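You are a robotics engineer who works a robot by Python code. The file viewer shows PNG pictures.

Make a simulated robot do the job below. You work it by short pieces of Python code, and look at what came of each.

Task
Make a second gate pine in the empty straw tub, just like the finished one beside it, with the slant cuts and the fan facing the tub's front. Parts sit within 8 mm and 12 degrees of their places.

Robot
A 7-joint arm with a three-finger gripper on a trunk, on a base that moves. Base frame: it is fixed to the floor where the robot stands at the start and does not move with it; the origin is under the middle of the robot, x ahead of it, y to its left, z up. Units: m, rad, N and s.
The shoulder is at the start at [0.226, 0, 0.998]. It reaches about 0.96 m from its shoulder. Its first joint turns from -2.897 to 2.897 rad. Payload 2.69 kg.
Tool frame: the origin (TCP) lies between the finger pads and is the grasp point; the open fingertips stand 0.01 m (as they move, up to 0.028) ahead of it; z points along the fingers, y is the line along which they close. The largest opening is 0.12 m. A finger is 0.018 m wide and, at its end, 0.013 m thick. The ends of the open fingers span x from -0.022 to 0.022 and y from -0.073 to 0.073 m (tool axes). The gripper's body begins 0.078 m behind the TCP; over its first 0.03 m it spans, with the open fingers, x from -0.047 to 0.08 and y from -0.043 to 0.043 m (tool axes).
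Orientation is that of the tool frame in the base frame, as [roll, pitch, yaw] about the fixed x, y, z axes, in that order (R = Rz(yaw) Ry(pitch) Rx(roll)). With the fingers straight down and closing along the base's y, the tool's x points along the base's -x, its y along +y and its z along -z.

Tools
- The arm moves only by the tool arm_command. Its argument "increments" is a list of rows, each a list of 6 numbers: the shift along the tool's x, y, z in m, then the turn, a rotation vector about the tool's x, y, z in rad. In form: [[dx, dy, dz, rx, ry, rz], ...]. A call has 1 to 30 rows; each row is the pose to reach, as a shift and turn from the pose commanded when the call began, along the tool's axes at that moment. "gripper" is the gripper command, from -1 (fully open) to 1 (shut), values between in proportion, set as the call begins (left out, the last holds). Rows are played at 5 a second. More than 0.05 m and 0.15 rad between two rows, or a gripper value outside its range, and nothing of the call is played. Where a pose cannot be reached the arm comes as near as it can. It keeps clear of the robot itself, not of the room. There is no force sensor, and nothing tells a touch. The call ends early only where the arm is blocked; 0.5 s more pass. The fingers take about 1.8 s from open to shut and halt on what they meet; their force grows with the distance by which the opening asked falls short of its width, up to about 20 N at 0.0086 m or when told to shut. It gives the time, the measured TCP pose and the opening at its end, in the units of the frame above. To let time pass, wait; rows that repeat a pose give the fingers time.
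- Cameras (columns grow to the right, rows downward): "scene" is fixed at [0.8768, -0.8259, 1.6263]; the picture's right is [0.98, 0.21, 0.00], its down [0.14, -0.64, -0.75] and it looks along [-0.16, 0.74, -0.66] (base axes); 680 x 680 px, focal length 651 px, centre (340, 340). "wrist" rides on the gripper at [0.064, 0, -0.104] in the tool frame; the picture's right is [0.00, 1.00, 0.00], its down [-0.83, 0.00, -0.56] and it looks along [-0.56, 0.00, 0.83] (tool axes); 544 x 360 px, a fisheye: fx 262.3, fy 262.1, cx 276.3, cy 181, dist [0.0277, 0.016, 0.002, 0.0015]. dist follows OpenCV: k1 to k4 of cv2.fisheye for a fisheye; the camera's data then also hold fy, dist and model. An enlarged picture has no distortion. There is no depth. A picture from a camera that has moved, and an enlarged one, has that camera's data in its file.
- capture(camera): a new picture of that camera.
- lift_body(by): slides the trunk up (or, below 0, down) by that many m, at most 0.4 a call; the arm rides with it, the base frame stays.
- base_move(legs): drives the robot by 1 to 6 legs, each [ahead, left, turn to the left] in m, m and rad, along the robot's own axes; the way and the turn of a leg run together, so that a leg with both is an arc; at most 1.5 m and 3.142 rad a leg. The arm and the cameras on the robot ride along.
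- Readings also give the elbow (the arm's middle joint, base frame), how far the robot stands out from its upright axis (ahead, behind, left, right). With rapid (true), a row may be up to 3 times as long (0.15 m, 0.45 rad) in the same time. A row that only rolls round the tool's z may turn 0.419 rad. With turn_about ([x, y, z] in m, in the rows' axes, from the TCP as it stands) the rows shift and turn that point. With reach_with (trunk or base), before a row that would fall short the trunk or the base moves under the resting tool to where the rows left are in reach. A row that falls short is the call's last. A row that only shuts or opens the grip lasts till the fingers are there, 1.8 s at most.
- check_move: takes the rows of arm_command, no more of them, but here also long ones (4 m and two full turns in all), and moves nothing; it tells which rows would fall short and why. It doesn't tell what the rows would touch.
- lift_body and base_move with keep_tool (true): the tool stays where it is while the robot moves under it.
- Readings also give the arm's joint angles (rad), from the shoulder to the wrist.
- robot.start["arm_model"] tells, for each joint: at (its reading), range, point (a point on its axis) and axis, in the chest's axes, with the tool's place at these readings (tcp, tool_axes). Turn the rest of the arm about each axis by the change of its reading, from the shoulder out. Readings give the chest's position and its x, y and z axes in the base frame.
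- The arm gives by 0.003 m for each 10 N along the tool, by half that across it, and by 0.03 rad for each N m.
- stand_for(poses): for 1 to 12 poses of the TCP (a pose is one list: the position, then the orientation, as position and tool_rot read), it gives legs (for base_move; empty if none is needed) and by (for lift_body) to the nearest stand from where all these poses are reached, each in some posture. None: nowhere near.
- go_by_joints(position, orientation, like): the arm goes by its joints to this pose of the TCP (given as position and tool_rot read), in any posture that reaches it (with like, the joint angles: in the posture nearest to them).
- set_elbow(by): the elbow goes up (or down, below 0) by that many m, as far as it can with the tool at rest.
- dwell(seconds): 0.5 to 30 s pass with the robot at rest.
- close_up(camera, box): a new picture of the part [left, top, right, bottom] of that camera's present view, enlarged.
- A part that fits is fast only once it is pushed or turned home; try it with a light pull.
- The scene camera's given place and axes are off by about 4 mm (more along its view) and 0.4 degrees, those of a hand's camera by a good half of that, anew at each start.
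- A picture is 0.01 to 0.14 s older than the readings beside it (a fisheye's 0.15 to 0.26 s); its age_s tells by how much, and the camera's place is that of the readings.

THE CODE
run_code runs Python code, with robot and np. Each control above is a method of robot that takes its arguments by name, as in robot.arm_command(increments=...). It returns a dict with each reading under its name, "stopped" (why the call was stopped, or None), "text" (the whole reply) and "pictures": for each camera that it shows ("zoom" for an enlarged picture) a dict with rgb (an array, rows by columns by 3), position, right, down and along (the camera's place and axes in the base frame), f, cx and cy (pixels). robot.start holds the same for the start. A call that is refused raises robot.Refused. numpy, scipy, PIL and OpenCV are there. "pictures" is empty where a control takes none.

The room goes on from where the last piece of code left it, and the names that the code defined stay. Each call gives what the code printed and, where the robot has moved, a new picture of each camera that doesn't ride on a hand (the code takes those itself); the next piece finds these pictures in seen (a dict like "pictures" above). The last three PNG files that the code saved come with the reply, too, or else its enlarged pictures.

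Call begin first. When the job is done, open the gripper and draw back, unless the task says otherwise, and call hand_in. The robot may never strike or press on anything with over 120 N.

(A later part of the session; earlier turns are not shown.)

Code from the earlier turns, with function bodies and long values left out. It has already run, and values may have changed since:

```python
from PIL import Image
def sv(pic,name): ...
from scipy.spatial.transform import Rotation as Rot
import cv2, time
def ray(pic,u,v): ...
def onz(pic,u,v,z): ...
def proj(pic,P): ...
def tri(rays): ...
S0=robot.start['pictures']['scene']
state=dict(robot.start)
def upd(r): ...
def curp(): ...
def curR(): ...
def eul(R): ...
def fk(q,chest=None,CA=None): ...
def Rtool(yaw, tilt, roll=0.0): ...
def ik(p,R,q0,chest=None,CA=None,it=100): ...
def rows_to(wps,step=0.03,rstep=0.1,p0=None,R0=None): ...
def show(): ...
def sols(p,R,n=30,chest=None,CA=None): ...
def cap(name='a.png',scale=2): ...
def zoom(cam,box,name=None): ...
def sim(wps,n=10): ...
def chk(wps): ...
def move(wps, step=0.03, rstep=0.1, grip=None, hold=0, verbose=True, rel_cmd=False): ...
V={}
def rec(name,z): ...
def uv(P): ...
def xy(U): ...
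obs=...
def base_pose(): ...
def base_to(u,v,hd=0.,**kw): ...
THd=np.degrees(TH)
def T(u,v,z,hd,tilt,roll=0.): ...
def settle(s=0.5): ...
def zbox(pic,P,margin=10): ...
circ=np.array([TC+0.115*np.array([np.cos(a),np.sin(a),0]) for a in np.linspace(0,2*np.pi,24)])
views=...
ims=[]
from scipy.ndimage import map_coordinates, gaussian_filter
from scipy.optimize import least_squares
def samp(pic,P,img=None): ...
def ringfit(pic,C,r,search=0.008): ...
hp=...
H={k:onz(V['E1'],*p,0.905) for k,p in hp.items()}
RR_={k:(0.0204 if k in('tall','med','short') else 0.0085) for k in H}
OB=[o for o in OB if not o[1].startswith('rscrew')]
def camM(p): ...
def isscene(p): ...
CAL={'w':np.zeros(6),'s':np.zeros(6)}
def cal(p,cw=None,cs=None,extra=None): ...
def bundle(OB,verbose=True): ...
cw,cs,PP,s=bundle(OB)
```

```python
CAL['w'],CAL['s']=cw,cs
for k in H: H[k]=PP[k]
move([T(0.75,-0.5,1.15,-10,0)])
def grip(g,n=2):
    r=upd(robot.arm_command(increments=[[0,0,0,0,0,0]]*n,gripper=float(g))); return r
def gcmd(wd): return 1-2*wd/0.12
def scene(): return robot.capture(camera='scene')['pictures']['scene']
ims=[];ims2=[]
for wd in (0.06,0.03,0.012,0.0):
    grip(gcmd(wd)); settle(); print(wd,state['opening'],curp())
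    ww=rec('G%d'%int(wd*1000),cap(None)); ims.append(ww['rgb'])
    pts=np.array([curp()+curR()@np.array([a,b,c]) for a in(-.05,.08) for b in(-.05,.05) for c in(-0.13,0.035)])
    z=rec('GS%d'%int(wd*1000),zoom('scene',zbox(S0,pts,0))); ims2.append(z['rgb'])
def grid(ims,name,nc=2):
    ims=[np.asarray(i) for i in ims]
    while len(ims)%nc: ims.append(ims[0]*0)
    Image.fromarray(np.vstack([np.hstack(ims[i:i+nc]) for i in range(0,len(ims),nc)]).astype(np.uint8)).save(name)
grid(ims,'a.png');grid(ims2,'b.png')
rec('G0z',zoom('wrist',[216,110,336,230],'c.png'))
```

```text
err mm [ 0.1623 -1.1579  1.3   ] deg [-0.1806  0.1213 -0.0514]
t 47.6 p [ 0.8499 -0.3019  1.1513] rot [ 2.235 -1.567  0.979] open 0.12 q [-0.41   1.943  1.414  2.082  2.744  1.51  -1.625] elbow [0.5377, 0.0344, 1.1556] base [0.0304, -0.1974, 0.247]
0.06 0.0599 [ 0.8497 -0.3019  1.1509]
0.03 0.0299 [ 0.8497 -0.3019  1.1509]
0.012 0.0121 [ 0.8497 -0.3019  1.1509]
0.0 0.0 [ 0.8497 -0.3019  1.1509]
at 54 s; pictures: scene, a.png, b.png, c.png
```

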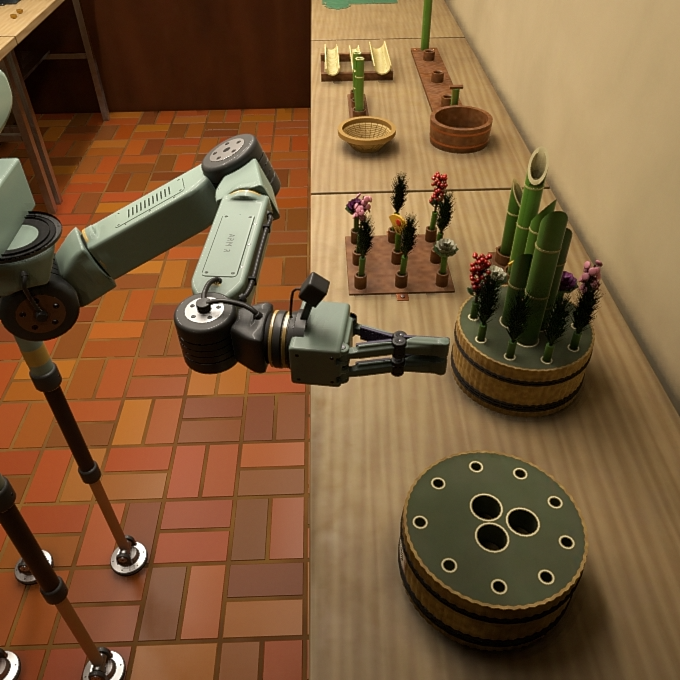

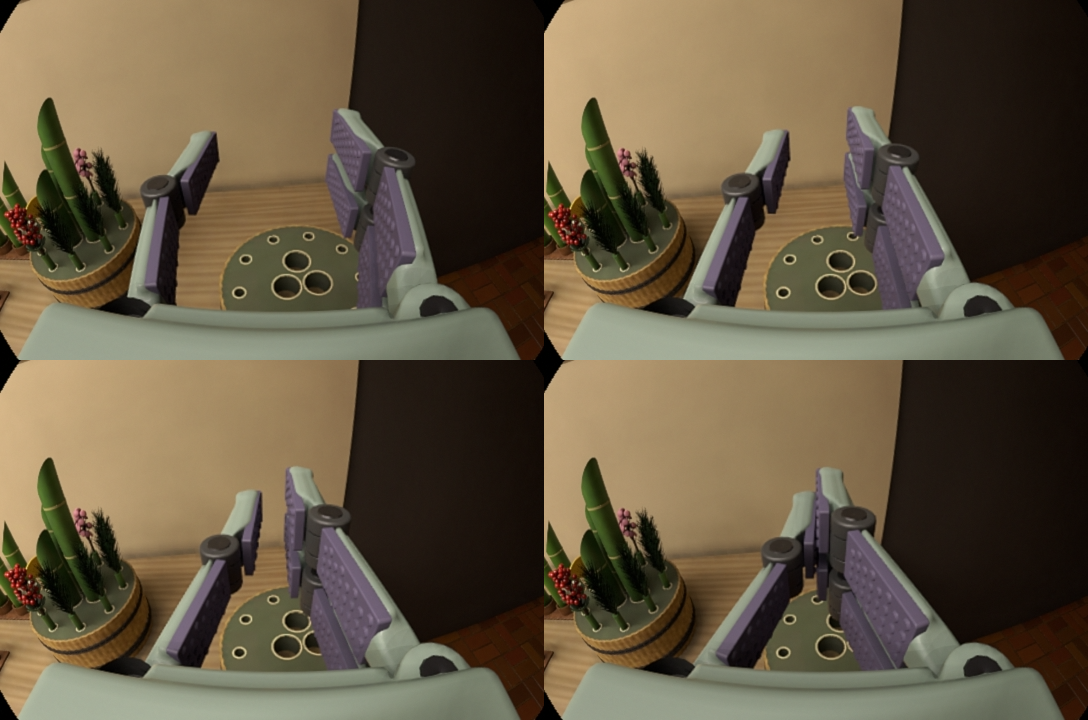

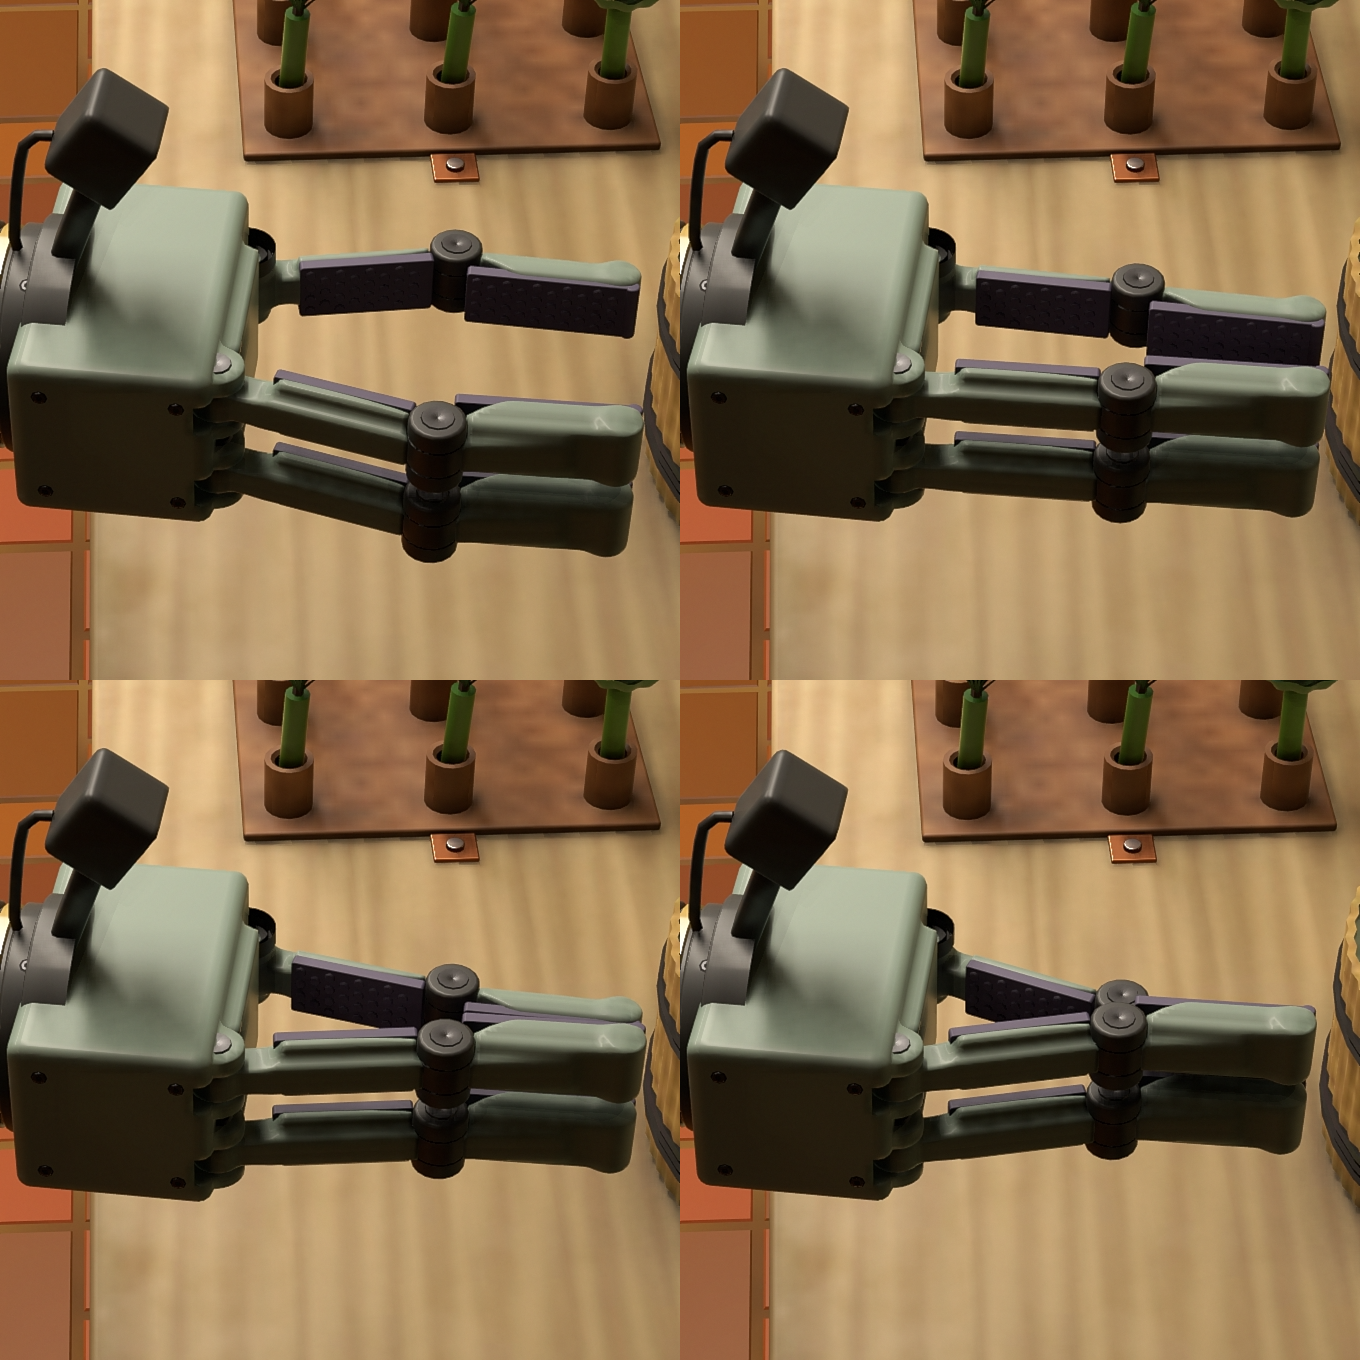

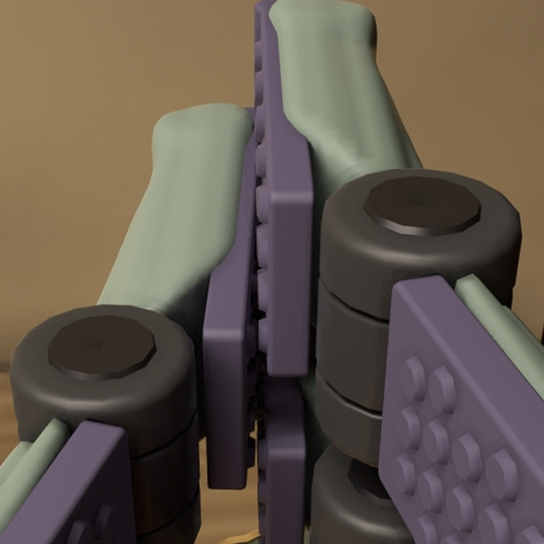

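```python
def totool(pic,P): return (np.atleast_2d(P)-pic['tcp'])@pic['Rt']
def fromtool(pic,P): return np.atleast_2d(P)@pic['Rt'].T+pic['tcp']
def ontoolplane(pic,u,v,ax,val):
    o,d=ray(cal(pic),u,v); o=totool(pic,o)[0]; d=pic['Rt'].T@d; return o+d*(val-o[ax])/d[ax]
g=V['G0z']
print('raw',proj(g,fromtool(g,[[0.022,0,0.028],[0.022,0,-0.018],[0.004,0,-0.018],[-0.022,0,-0.018]])))
print('cal',proj(cal(g),fromtool(g,[[0.022,0,0.028],[0.022,0,-0.018],[0.004,0,-0.018],[-0.022,0,-0.018]])))
print('upper pad rear top',ontoolplane(g,272,193,0,0.022),'rear bottom',ontoolplane(g,272,376,0,0.004))
print('thumb rear top',ontoolplane(g,245,328,0,0.009),'rear bottom',ontoolplane(g,245,488,0,-0.009),'tip',ontoolplane(g,253,108,0,0.009))
g=V['GS60']
print('scene thumb pad corners',[ontoolplane(g,u,v,1,-0.031) for u,v in [(467,273),(639,289),(632,338),(465,320)]])
print('scene body', ontoolplane(g,212,392,1,0.043),ontoolplane(g,205,519,1,0.043),ontoolplane(g,20,503,1,0.043),ontoolplane(g,10,372,1,0.043))
print('cam', ontoolplane(g,168,110,1,0.0),ontoolplane(g,100,70,1,-0.0))
```

```text
raw [[289.4437  -5.2649]
 [294.2347 170.4083]
 [291.8734 349.3356]
 [289.1634 554.689 ]]
cal [[280.9709 -17.0007]
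 [281.2202 162.7968]
 [279.2396 350.4715]
 [276.99   563.6313]]
upper pad rear top [ 0.022  -0.0007 -0.0232] rear bottom [ 0.004  -0.0006 -0.0218]
thumb rear top [ 0.009  -0.0028 -0.022 ] rear bottom [-0.009  -0.003  -0.0213] tip [ 0.009  -0.0031  0.0234]
scene thumb pad corners [array([ 0.01 , -0.031, -0.021]), array([ 0.0093, -0.031 ,  0.0262]), array([-0.0086, -0.031 ,  0.0261]), array([-0.0071, -0.031 , -0.0206])]
scene body [ 0.0256  0.043  -0.082 ] [-0.0204  0.043  -0.0842] [-0.0208  0.043  -0.1342] [ 0.0265  0.043  -0.134 ]
cam [ 0.0811  0.     -0.0986] [ 0.0919  0.     -0.1156]
at 54 s; pictures: none, as the robot has not moved
```

```python
grip(gcmd(0.03)); settle()
g=rec('G30z',zoom('wrist',[206,100,346,240]))
im=np.array(g['rgb']).astype(np.uint8).copy()
im=cv2.resize(im,None,fx=2,fy=2,interpolation=cv2.INTER_CUBIC)
for pts in ([[0.009,-0.015,-0.021],[0.009,-0.015,0.026],[-0.009,-0.015,0.026],[-0.009,-0.015,-0.021]],[[0.022,0.015,-0.021],[0.022,0.015,0.026],[0.004,0.015,0.026],[0.004,0.015,-0.021]],[[-0.022,0.015,-0.021],[-0.022,0.015,0.026],[-0.004,0.015,0.026],[-0.004,0.015,-0.021]]):
    px=proj(cal(g),fromtool(g,pts))*2+0.5
    cv2.polylines(im,[np.round(px).astype(np.int32)],True,(255,0,0),1)
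Image.fromarray(im).save('a.png'); print(state['opening'])
```

```text
0.0299
at 55 s; pictures: scene, a.png
```

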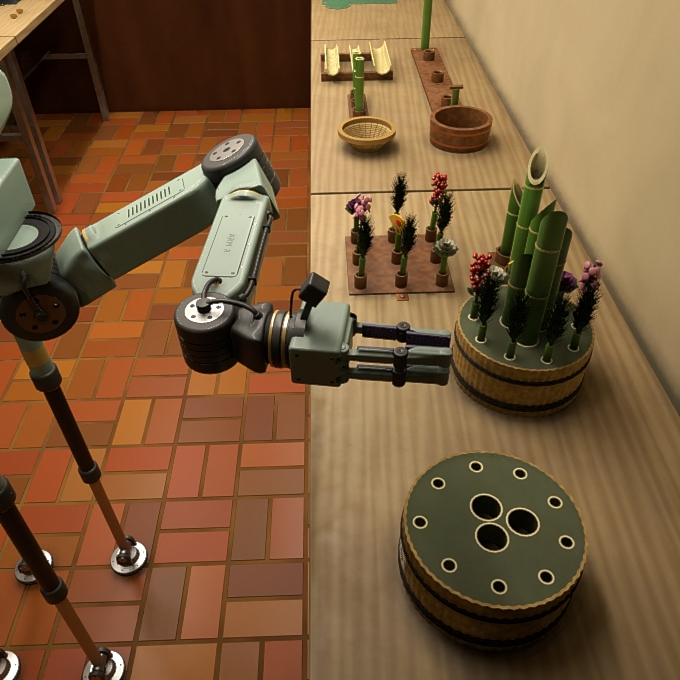

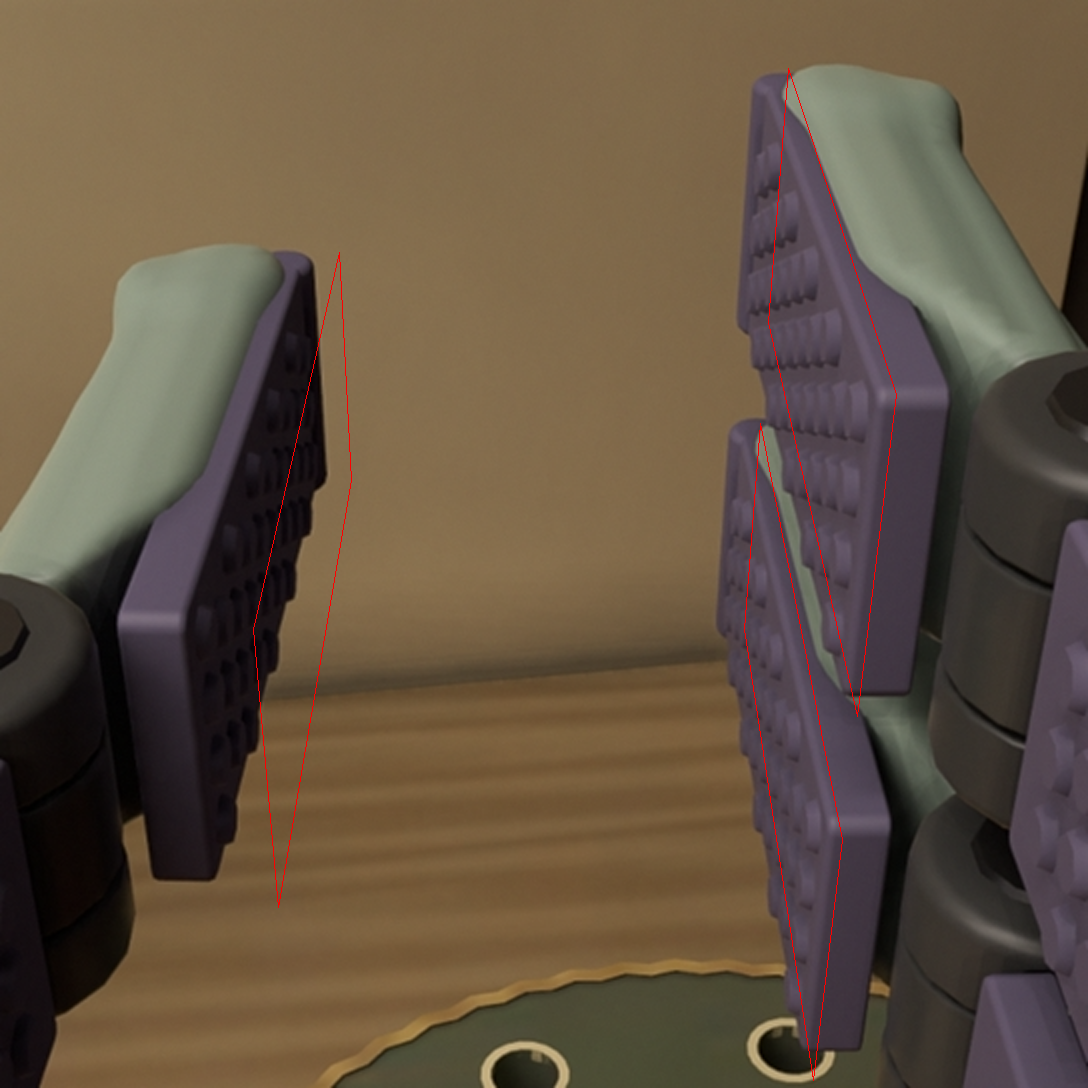

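```python
padobs=[((0.009,-1,1),(313,256)),((-0.009,-1,1),(326,478)),((0.009,-1,0),(184,622)),((-0.009,-1,0),(216,880)),
((0.022,1,1),(753,80)),((0.004,1,1),(739,326)),((0.022,1,0),(878,395)),((0.004,1,0),(846,693)),
((-0.004,1,1),(730,428)),((-0.022,1,1),(718,628)),((-0.004,1,0),(826,828)),((-0.022,1,0),(815,1050))]
def padres(cw,pp):
    g=V['G30z']; c=cal(g,cw)
    P=np.array([[a,b*pp[0],pp[1] if t else pp[2]] for (a,b,t),_ in padobs])
    return (proj(c,fromtool(g,P))-(np.array([o[1] for o in padobs])-0.5)/2).ravel()
def bundle(OB,verbose=True):
    names=sorted({o[1] for o in OB}); 
    key=lambda n: tuple(np.round(V[n]['position'],4))
    poses=sorted({key(o[0]) for o in OB if not isscene(V[o[0]])})
    P0=np.array([tri([ray(V[n],*px) for n,k2,px in OB if k2==k])[0] for k in names])
    def res(x):
        pp=x[-3:];x=x[:-3]
        cw,cs=x[:6],x[6:12]; ex=x[12:12+6*len(poses)].reshape(-1,6); P=x[12+6*len(poses):].reshape(-1,3)
        out=[];cc={}
        for n,k,px in OB:
            if n not in cc: cc[n]=cal(V[n],cw,cs,None if isscene(V[n]) else ex[poses.index(key(n))])
            out.append((proj(cc[n],P[names.index(k)])[0]-px)/(0.3 if k in H else 1.2))
        out.append(cw/np.r_[[0.0025]*3,[0.004]*3]); out.append(cs/np.r_[0.004,0.004,0.008,[0.007]*3])
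        out.append((ex/np.r_[[0.0006]*3,[0.0015]*3]).ravel())
        out.append(np.array([P[names.index(k)][2]-P[names.index('fan')][2] for k in H])/0.0001)
        out.append(padres(cw,pp)/3); out.append([(pp[1]-0.027)/0.0015])
        return np.concatenate(out)
    x0=np.r_[np.zeros(12+6*len(poses)),P0.ravel(),0.0157,0.027,-0.021]
    s=least_squares(res,x0,x_scale=0.001,loss='soft_l1',f_scale=2)
    x=s.x; cov=np.linalg.inv(s.jac.T@s.jac); sd=np.sqrt(np.diag(cov))
    print('cost',s.cost,len(s.fun)); print('wrist',x[:6]*1000,sd[:6]*1000); print('scene',x[6:12]*1000,sd[6:12]*1000); print('pad',x[-3:],padres(x[:6],x[-3:]))
    if verbose: print(np.round(x[12:12+6*len(poses)].reshape(-1,6)*1000,1))
    return x[:6],x[6:12],dict(zip(names,x[12+6*len(poses):-3].reshape(-1,3))),s
cw2,cs2,PP2,s=bundle(OB)
for k in PP2: print(k,PP2[k],uv(PP2[k]),(PP2[k]-PP[k])*1000)
```

```text
cost 59.362313961785205 315
wrist [ 3.044  -0.7634  2.861  -0.3024  0.6596 -4.2297] [0.2365 0.5044 0.864  1.076  1.2971 1.2625]
scene [-3.2611  1.8662 11.1657 -2.0992 -1.6757 10.7696] [1.5148 1.6268 2.3393 1.5383 1.5456 1.4168]
pad [ 0.0164  0.028  -0.0187] [-8.6768 -0.0457 -7.6317  0.485   6.1987 -1.8869  5.0479  3.9304 10.5559 -1.2682  8.3635 -0.7099 -3.3758 -1.5861 -4.9123  4.8872  9.1872 -2.2963
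  7.6905 -1.5312 -1.6381 -2.9839 -9.3768  3.3869]
[[-0.2  0.2 -0.1 -1.4 -0.5 -0.1]
 [ 0.1  0.1 -0.9  0.3 -0.2  0.5]
 [ 0.  -0.3  0.2  1.   0.2 -0.2]
 [-0.   0.2 -0.  -0.5 -0.  -0.1]
 [-0.2 -0.8  0.8  0.8 -0.  -1.4]
 [ 0.8  0.2  1.  -0.1  0.3 -0.7]
 [-1.   0.  -0.1 -0.  -0.5  1.6]
 [-0.2 -0.5 -0.4  0.6  0.1  0. ]
 [-0.2  1.2  0.1 -1.4 -0.5 -0.5]]
Fberryhole [0.9117 0.0688 0.9109] [ 0.9008 -0.157   0.9109] [-0.3697 -2.034   1.8843]
Fpine1 [0.9265 0.012  0.9104] [ 0.9012 -0.2157  0.9104] [-0.3761 -2.0567  1.9259]
cabL [ 0.885  -0.2882  0.9114] [ 0.7873 -0.4965  0.9114] [-0.3759 -1.7837  1.4295]
cabR [ 0.9089 -0.4026  0.9114] [ 0.7823 -0.6133  0.9114] [-0.3693 -1.9171  1.4259]
cup00 [0.6801 0.2583 0.8348] [0.7227 0.0836 0.8348] [-0.2552 -1.8323  1.9829]
cup10 [0.7632 0.2769 0.8364] [0.8078 0.0812 0.8364] [-0.2804 -1.8585  1.9687]
fan [ 0.8686 -0.3513  0.9114] [ 0.7558 -0.5537  0.9114] [-0.4064 -1.849   1.4302]
med [ 0.9481 -0.3129  0.9114] [ 0.8424 -0.5359  0.9114] [-0.3095 -1.8251  1.4306]
pL1 [ 1.0337 -0.2878  0.9114] [ 0.9315 -0.5325  0.9114] [-0.2059 -1.8155  1.4328]
pL2 [ 0.9901 -0.2509  0.9114] [ 0.8983 -0.4861  0.9114] [-0.2506 -1.7654  1.4325]
pR1 [ 1.0453 -0.3437  0.9114] [ 0.9291 -0.5896  0.9114] [-0.2035 -1.8815  1.4337]
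pR2 [ 1.0201 -0.3949  0.9114] [ 0.892  -0.633   0.9114] [-0.2426 -1.9337  1.433 ]
pinetop00 [0.6897 0.2544 0.964 ] [0.7311 0.0774 0.964 ] [-0.3562 -1.8453  1.9831]
screwL [0.9688 0.4574 0.801 ] [1.0514 0.2058 0.801 ] [-1.2041 -2.0551  2.8139]
screwR [1.0268 0.2194 0.8016] [ 1.0492 -0.0392  0.8016] [-0.9112 -1.7223  2.4297]
short [ 0.9568 -0.3548  0.9114] [ 0.8406 -0.5787  0.9114] [-0.3067 -1.8739  1.4299]
sideL [ 0.9322 -0.251   0.9114] [ 0.8421 -0.472   0.9114] [-0.3174 -1.7543  1.4327]
sideR [ 0.9669 -0.4179  0.9114] [ 0.8349 -0.6423  0.9114] [-0.3068 -1.9477  1.43  ]
tall [ 0.9934 -0.3253  0.9114] [ 0.8833 -0.5591  0.9114] [-0.2597 -1.8493  1.4318]
top00 [0.686  0.2555 0.8788] [0.7277 0.0794 0.8788] [-0.2778 -1.8365  1.9802]
top10 [0.768  0.2758 0.8792] [0.8122 0.079  0.8792] [-0.3023 -1.866   1.966 ]
at 55 s; pictures: none, as the robot has not moved
```

```python
CAL['w'],CAL['s']=cw2,cs2; PP=PP2
for k in H: H[k]=PP[k]
wps=[T(0.70,-0.25,1.10,-10,15),T(0.66,0.0,1.03,-10,25),T(0.655,0.09,0.92,-10,25)]
sim(wps);chk(wps)
move(wps,grip=gcmd(0.04)); settle()
ww=rec('A0',cap('a.png'))
```

```text
[-1.2369  1.7403  1.1176  2.476   2.3354  1.1896 -1.3113] 0.0 [0.312  0.2064 1.097 ]
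[-1.8975  1.5474  1.2193  2.3124  1.6979  0.7545 -0.3756] 0.0 [0.0823 0.1778 1.0248]
[-2.0061  1.3457  1.4522  2.156   1.6145  0.6597  0.0883] 0.0 [0.0554 0.1524 0.9447]
every row is in reach
err mm [0.991  2.1736 4.6   ] deg [-0.0489  0.138  -0.1001]
t 60.4 p [0.6139 0.2501 0.9246] rot [ 3.14  -1.132  0.073] open 0.0397 q [-1.993  1.3    1.419  2.147  1.627  0.712  0.099] elbow [0.0601, 0.1529, 0.9321] base [0.0304, -0.1974, 0.247]
at 61 s; pictures: scene, a.png
```

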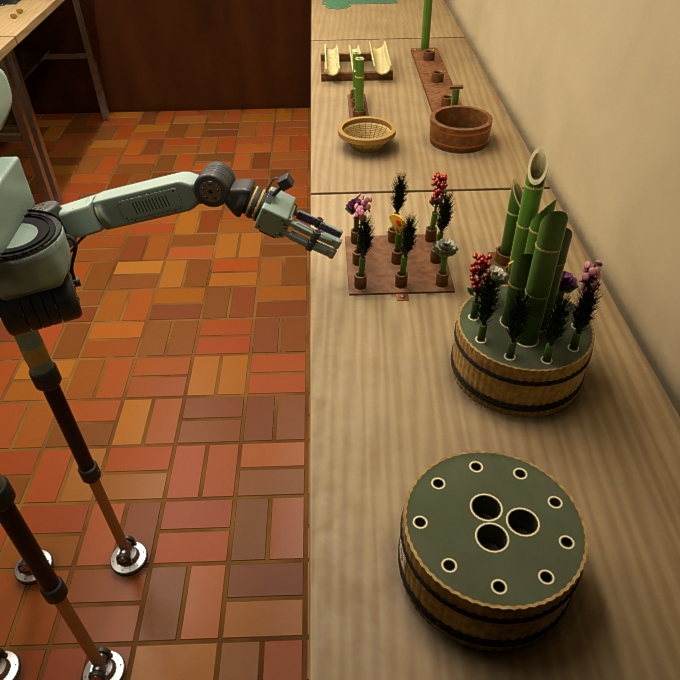

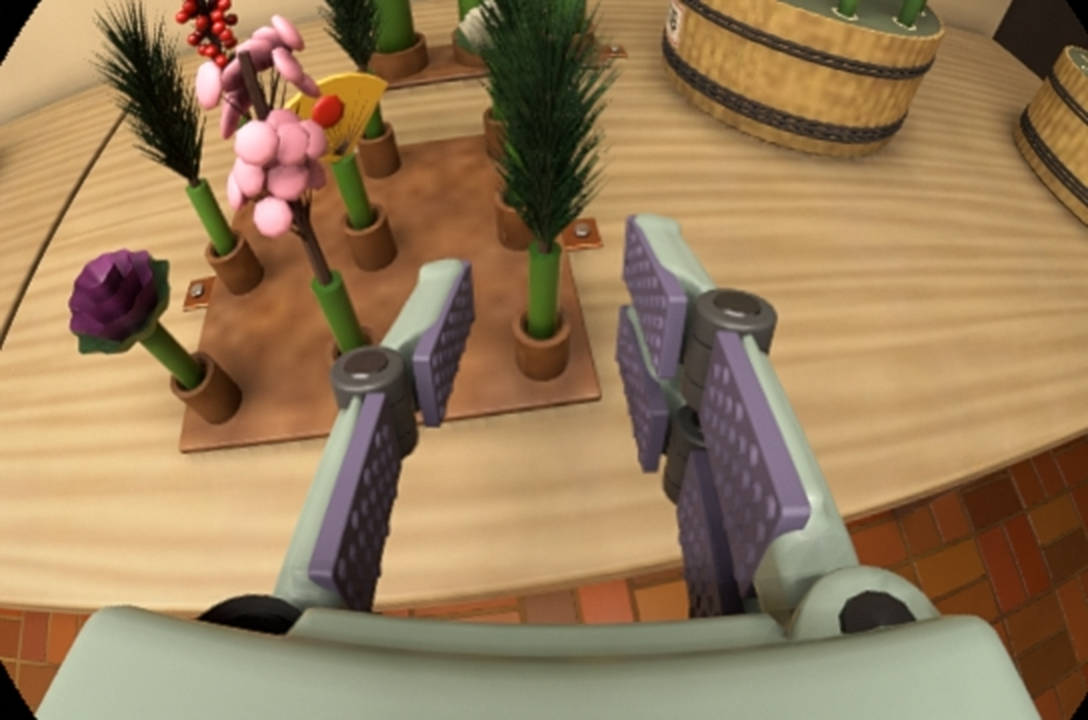

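```python
rec('A0z',zoom('wrist',[222,100,322,200],'a.png'))
rec('A0y',zoom('wrist',[25,50,215,240],'b.png'))
rec('SR2',zoom('scene',[345,190,458,303],'c.png'))
```

```text
at 61 s; pictures: a.png, b.png, c.png
```

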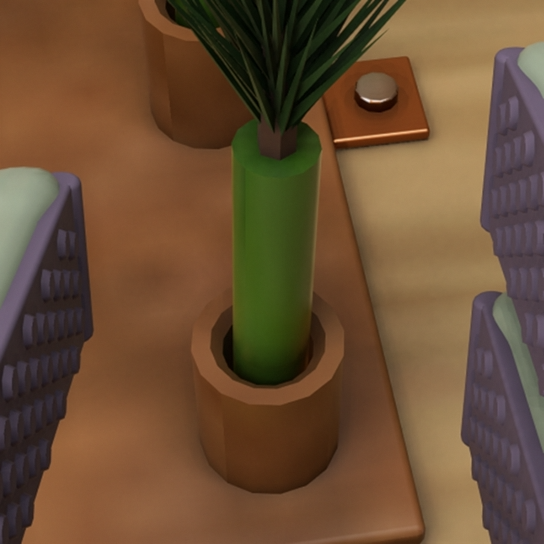

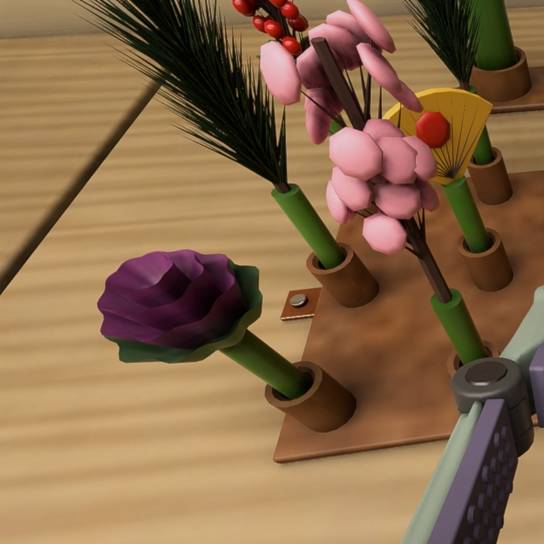

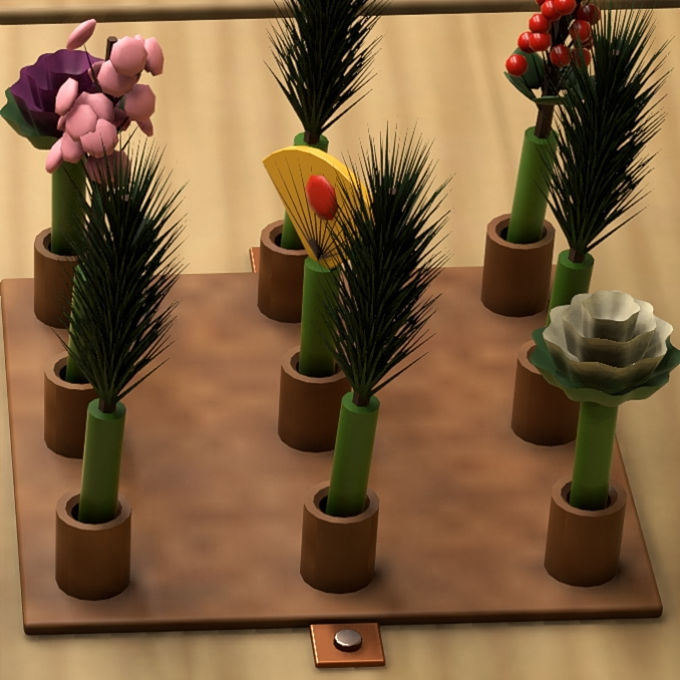

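```python
def tr(o,name='',pr=True):
    P,e=tri([ray(cal(V[n]),u,v) for n,u,v in o])
    if pr: print(name,uv(P),np.round(np.array(e)*1000,1))
    return P
RK={}
for k,o in {
'top00':[('A0z',277,148),('SR2',107,408),('R5b',366,266)],'cup00':[('A0z',268,345),('SR2',93,507),('R5b',326,346)],
'top01':[('A0y',446,299),('R5a',459,270)],
'cup02':[('A0y',295,385),('SR2',69,240)],
'top10':[('SR2',360,402),('R5b',323,13)],'cup10':[('SR2',340,500),('R5b',297,96)],
'top11':[('SR2',321,263),('A0y',455,181)],'cup11':[('SR2',316,361),('A0y',482,243)],
'top12':[('SR2',312,140),('A0y',285,191),('R5a',193,9)],'cup12':[('SR2',294,233),('A0y',329,259),('R5a',205,95)],
'cup20':[('SR2',588,492),('R5',385,189)],
'top21':[('SR2',575,258),('R5',286,148)],'cup21':[('SR2',549,355),('R5',283,190)],
'top22':[('SR2',541,134),('R5',177,148)],
'screw':[('SR2',348,637),('A0z',376,88)],'screwl':[('A0y',297,299),('R5a',112.5,134.5)],
'fanL':[('SR2',263,162),('R5',239,244)],'fanR':[('A0y',493,104),('R5',325,199)],
'Fberrystem':obs['Fberrystem'],'Fttip':obs['Fttip'],'Fmtip':obs['Fmtip'],'Fstip':obs['Fstip'],'Fslow':obs['Fslow'],
'stip':obs['stip'],'ttip':obs['ttip'],'mtip':obs['mtip'],'tlow':obs['tlow'],'mlow':obs['mlow']}.items(): RK[k]=tr(o,k)
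c=cal(V['A0z']); print('dia',88/c['f']*np.linalg.norm(RK['top00']-c['position']))
print('cup bottom', uv(onz(cal(V['SR2']),93,580,0.805)))
```

```text
top00 [0.7276 0.0792 0.8784] [0.9 0.5 1.3]
cup00 [0.723  0.0826 0.8354] [0.9 0.3 0.7]
top01 [0.7282 0.1642 0.878 ] [0.5 0.5]
cup02 [0.7246 0.2522 0.836 ] [0.8 0.8]
top10 [0.8125 0.0784 0.879 ] [1. 1.]
cup10 [0.8079 0.0809 0.8371] [0.5 0.5]
top11 [0.8079 0.1648 0.8783] [0.1 0.1]
cup11 [0.8078 0.1644 0.8371] [0.8 0.8]
top12 [0.8138 0.2482 0.8788] [0.2 0.8 0.9]
cup12 [0.8084 0.2498 0.8377] [0.9 1.1 0.9]
cup20 [0.893  0.0811 0.837 ] [0.5 0.5]
top21 [0.8972 0.1617 0.8798] [0.5 0.5]
cup21 [0.8916 0.1638 0.8378] [0.1 0.1]
top22 [0.8971 0.2447 0.8803] [0.1 0.1]
screw [0.8077 0.0441 0.8059] [0.2 0.2]
screwl [0.8095 0.2868 0.8079] [0.8 0.8]
fanL [0.7902 0.1914 0.9048] [1.4 1.4]
fanR [0.8277 0.1377 0.9044] [0.3 0.3]
Fberrystem [ 0.902  -0.1566  0.9421] [1.1 1.1]
Fttip [ 0.9725 -0.2351  1.1595] [0.3 0.3]
Fmtip [ 1.0029 -0.1987  1.1097] [0.3 0.3]
Fstip [ 0.962  -0.1909  1.0596] [0.9 0.9]
Fslow [ 0.9623 -0.1546  1.0005] [0.2 0.2]
stip [1.04   0.1746 0.9936] [2.4 2.4 0.3]
ttip [1.0544 0.0997 1.0956] [0.8 0.5 0.4 0.2]
mtip [ 1.0579 -0.0044  1.046 ] [0.9 0.6 0.8 0.5]
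tlow [1.0412 0.0682 1.0356] [0.8 1.4 1.  0.2]
mlow [1.0368 0.0215 0.9854] [0.6 0.7 0.5 0.6]
dia 0.012937394303356102
cup bottom [0.7235 0.0823 0.805 ]
at 61 s; pictures: none, as the robot has not moved
```

```python
def goto(p,R,step=0.02,rstep=0.08,tol=0.0012,n=2,verbose=False,grip=None):
    move([(p,R)],step=step,rstep=rstep,hold=1,verbose=False,grip=grip)
    for i in range(n):
        e=np.linalg.norm(curp()-p); a=np.linalg.norm(Rot.from_matrix(curR()@R.T).as_rotvec())
        if e<tol and a<0.006: break
        move([(p,R)],hold=1,verbose=False)
    if verbose: print('goto err mm',np.round((curp()-p)*1000,1),'deg',np.round(np.degrees(Rot.from_matrix(curR()@R.T).as_rotvec()),2)); 
def rel(dp,step=0.005,hold=1,grip=None):
    return move([(curp()+np.array(dp,float),curR())],step=step,hold=hold,verbose=False,grip=grip)
def hvec(hd): a=np.radians(hd+THd); return np.array([np.cos(a),np.sin(a),0]),np.array([-np.sin(a),np.cos(a),0])
def plan_pick(top,cup,hd,alpha=20,s=0.009,d0=0.015):
    h,l=hvec(hd); off=top-cup; n=np.linalg.norm(off[:2])
    lean=(off*max(0,n-0.0013)/max(n,1e-6))@h/off[2]
    X=top-s*np.array([0,0,1.])-s*lean*h
    X=X+l*((cup-X)@l)
    R=Rtool(hd+THd,alpha+np.degrees(np.arctan(lean)))
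    return X-d0*R[:,2],R,lean
def overlay(pic,lines,name=None,sc=1):
    im=np.array(pic['rgb']).astype(np.uint8).copy()
    if sc!=1: im=cv2.resize(im,None,fx=sc,fy=sc,interpolation=cv2.INTER_CUBIC)
    c=cal(pic)
    for L,col in lines:
        px=(proj(c,np.array(L))+0.5)*sc-0.5
        cv2.polylines(im,[np.round(px*16).astype(np.int32)],False,col,1,cv2.LINE_AA,4)
    if name: Image.fromarray(im).save(name)
    return im
def circle(C,r,ax=np.array([0,0,1.]),n=40):
    a=np.cross(ax,[1,0,0.]);a/=np.linalg.norm(a);b=np.cross(ax,a)
    return np.array([C+r*(np.cos(t)*a+np.sin(t)*b) for t in np.linspace(0,2*np.pi,n)])
def cube(C,r): return np.array([C+r*np.array([a,b,c]) for a in(-1,1) for b in(-1,1) for c in(-1,1)])
def zat(cam,C,half,name=None):
    # enlarged picture, half width in m at the point C
    if cam=='scene': c=cal(S0)
    else: c=cal(cap(None))
    px=proj(c,C)[0]; hw=half*c['f']/np.linalg.norm(C-c['position'])
    Hh,Wd=c['rgb'].shape[:2]
    hw=min(hw,Hh/2); px=np.clip(px,[hw,hw],[Wd-hw,Hh-hw])
    z=zoom(cam,[px[0]-hw,px[1]-hw,px[0]+hw,px[1]+hw],name); z=dict(z); z['tcp']=curp(); z['Rt']=curR(); return z
def side(ims,name):
    h=max(i.shape[0] for i in ims)
    Image.fromarray(np.hstack([np.pad(np.asarray(i).astype(np.uint8),((0,h-i.shape[0]),(0,0),(0,0))) for i in ims])).save(name)
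pg,Rg,lean=plan_pick(RK['top00'],RK['cup00'],-10); print(uv(pg),lean)
h,l=hvec(-10)
goto(pg-0.04*h+[0,0,0.003],Rg,verbose=True,grip=gcmd(0.034))
goto(pg,Rg,step=0.01,verbose=True); settle()
def lookgrasp(top,cup):
    zw=zat('wrist',(top+cup)/2,0.045); zs=zat('scene',(top+cup)/2+[0,0,0.01],0.09)
    tl=[([curp()+curR()@np.array(a) for a in ([0.03,0,0.015],[-0.05,0,0.04])],(255,0,0))]
    L=[(circle(cup,0.0076),(0,255,255)),(circle(top,0.0063),(0,255,255))]
    side([overlay(zw,L+tl),overlay(zs,L)],'a.png'); return zw,zs
zw,zs=lookgrasp(RK['top00'],RK['cup00'])
```

```text
[0.7139 0.0842 0.8758] 0.09288898445425746
goto err mm [ 0.5 -0.5  0.6] deg [-0.05 -0.17 -0.27]
goto err mm [ 0.4 -0.5 -0.1] deg [-0.1  -0.12 -0.08]
at 66 s; pictures: scene, a.png
```

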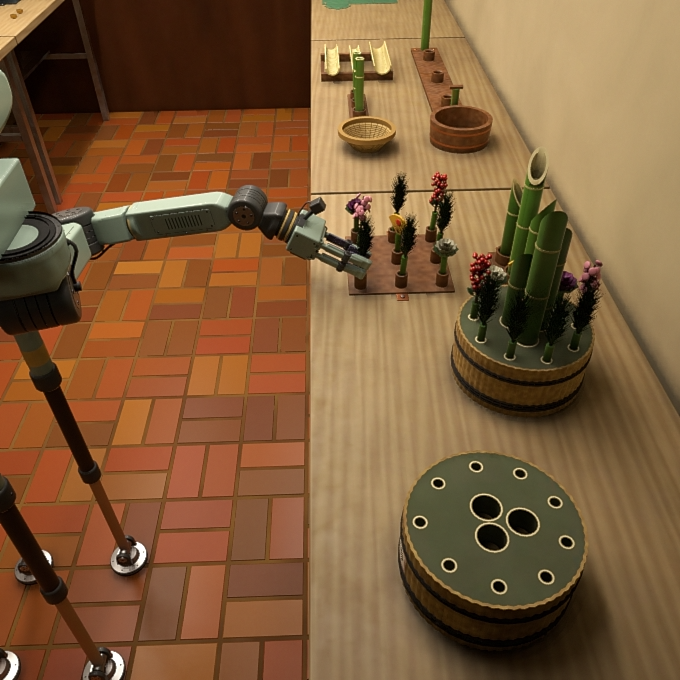

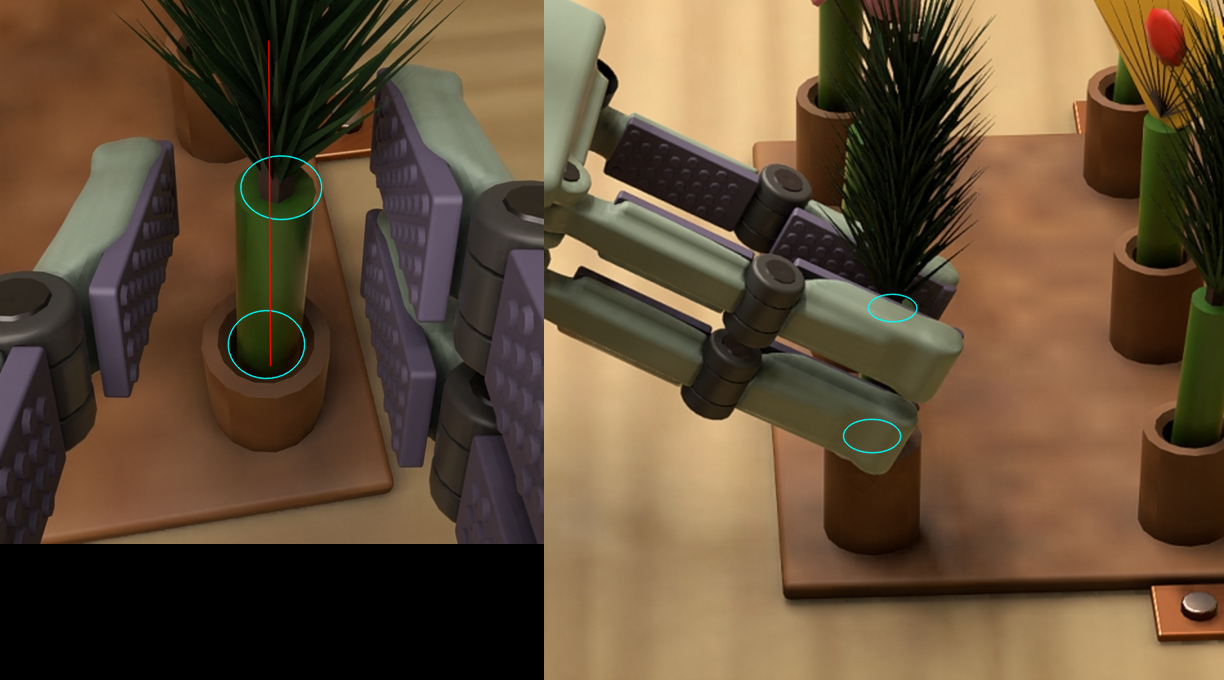

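```python
grip(gcmd(0.017)); grip(gcmd(0.006),n=4); settle(); print(state['opening'])
zw,zs=lookgrasp(RK['top00'],RK['cup00'])
```

```text
0.0151
at 69 s; pictures: scene, a.png
```

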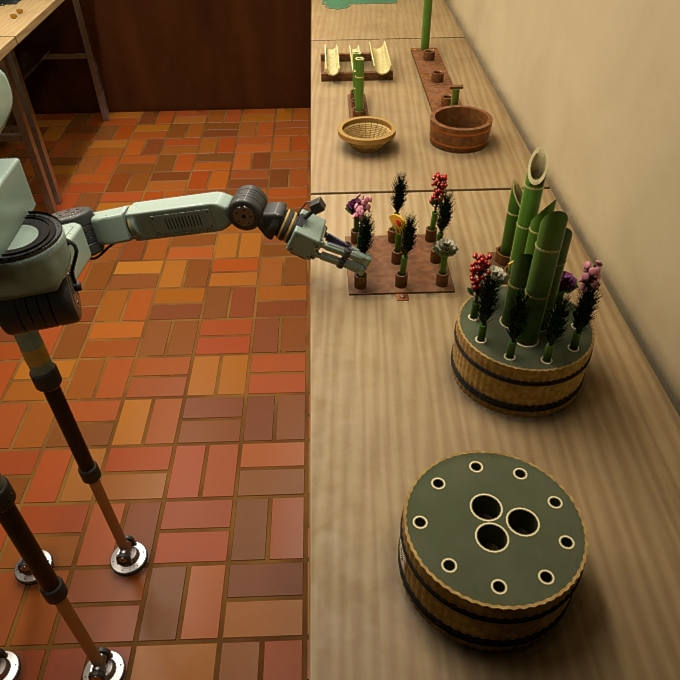

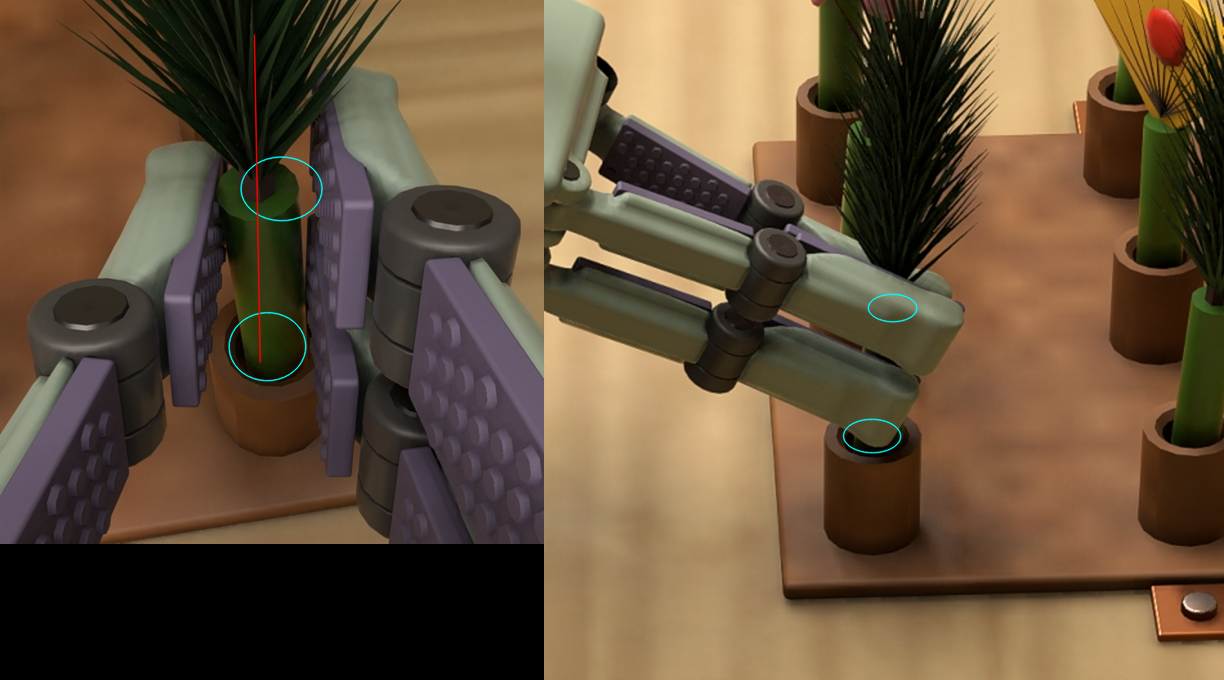

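```python
grip(gcmd(0.026)); settle()
pg,Rg,lean=plan_pick(RK['top00'],RK['cup00'],-10,s=0.015)
goto(pg+0.001*h,Rg,step=0.005,verbose=True)
grip(gcmd(0.017)); grip(gcmd(0.006),n=4); settle(); print(state['opening'])
zw,zs=lookgrasp(RK['top00'],RK['cup00'])
```

```text
goto err mm [0.2 0.3 1.6] deg [-0.01  0.29  0.12]
0.0134
at 75 s; pictures: scene, a.png
```

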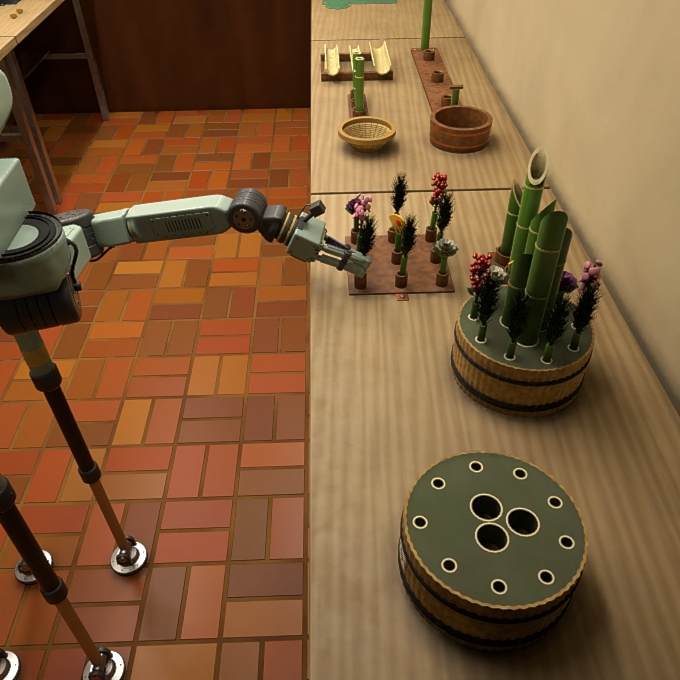

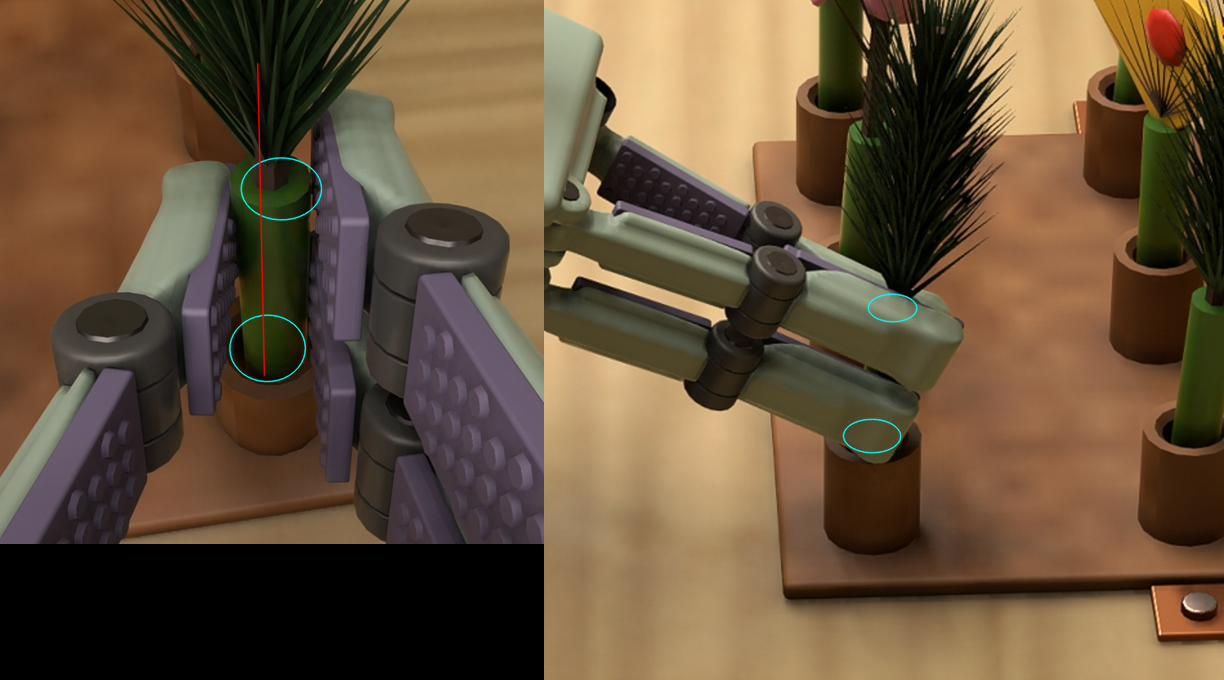

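```python
rel(0.002*h+[0,0,0.025],step=0.005,hold=0); rel(0.002*h+[0,0,0.03],step=0.008); settle(); print(state['opening'])
C=curp()+0.015*curR()[:,2]+[0,0,-0.025]
zw=zat('wrist',C,0.05); zs=zat('scene',C+[0,0,0.04],0.11); side([zw['rgb'],zs['rgb']],'a.png')
```

```text
0.0137
at 78 s; pictures: scene, a.png
```

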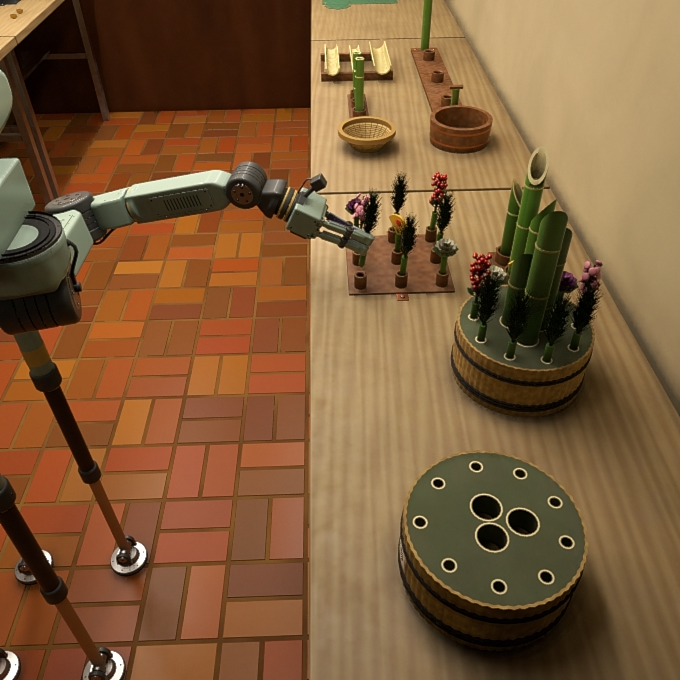

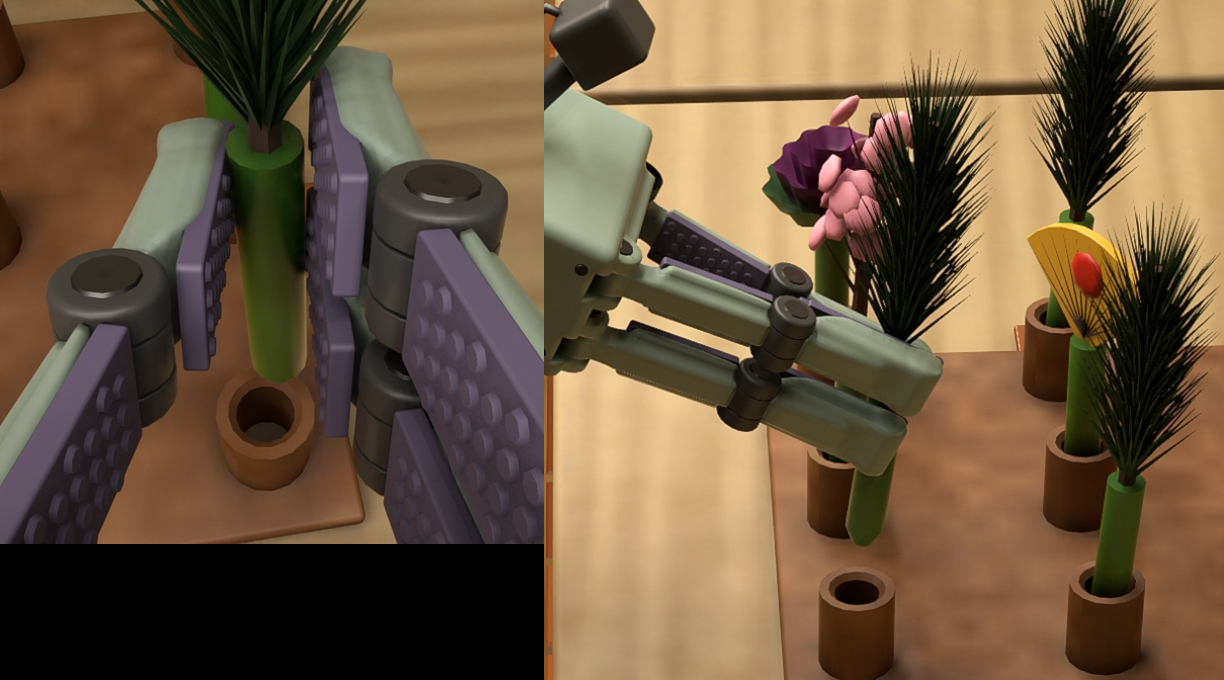

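```python
wps=[T(0.66,0.08,0.97,-10,24),T(0.68,-0.2,1.05,-15,20),T(0.76,-0.48,1.04,-15,18),T(0.915,-0.528,1.01,-15,18)]
sim(wps);chk(wps)
move(wps,step=0.025); settle(); print(state['opening'])
C=curp()+0.015*curR()[:,2]+[0,0,-0.03]
zw=zat('wrist',C,0.05); zs=zat('scene',C+[0,0,0.03],0.10); side([zw['rgb'],zs['rgb']],'a.png')
```

```text
[-1.96    1.3628  1.3258  2.1693  1.609   0.7367  0.0008] 0.0001 [0.0669 0.1632 0.9545]
[-1.4367  1.5522  1.1483  2.5253  2.204   1.0418 -1.0198] 0.0 [0.2408 0.2204 1.0282]
[-0.4886  1.7302  1.4011  2.1208  2.5883  1.4152 -1.4566] 0.0 [0.5363 0.0721 1.0835]
[-0.2696  1.6663  1.5102  1.5499  2.6508  1.0737 -1.3174] 0.0 [0.5792 0.0065 1.0569]
every row is in reach
err mm [1.1352 2.7109 0.    ] deg [ 0.0976 -0.0796  0.1881]
t 86.0 p [ 1.0177 -0.2847  1.01  ] rot [-3.136 -1.258 -0.016] open 0.0142 q [-0.274  1.634  1.494  1.553  2.679  1.08  -1.3  ] elbow [0.5783, 0.0095, 1.052] base [0.0304, -0.1974, 0.247]
0.0142
at 86 s; pictures: scene, a.png
```

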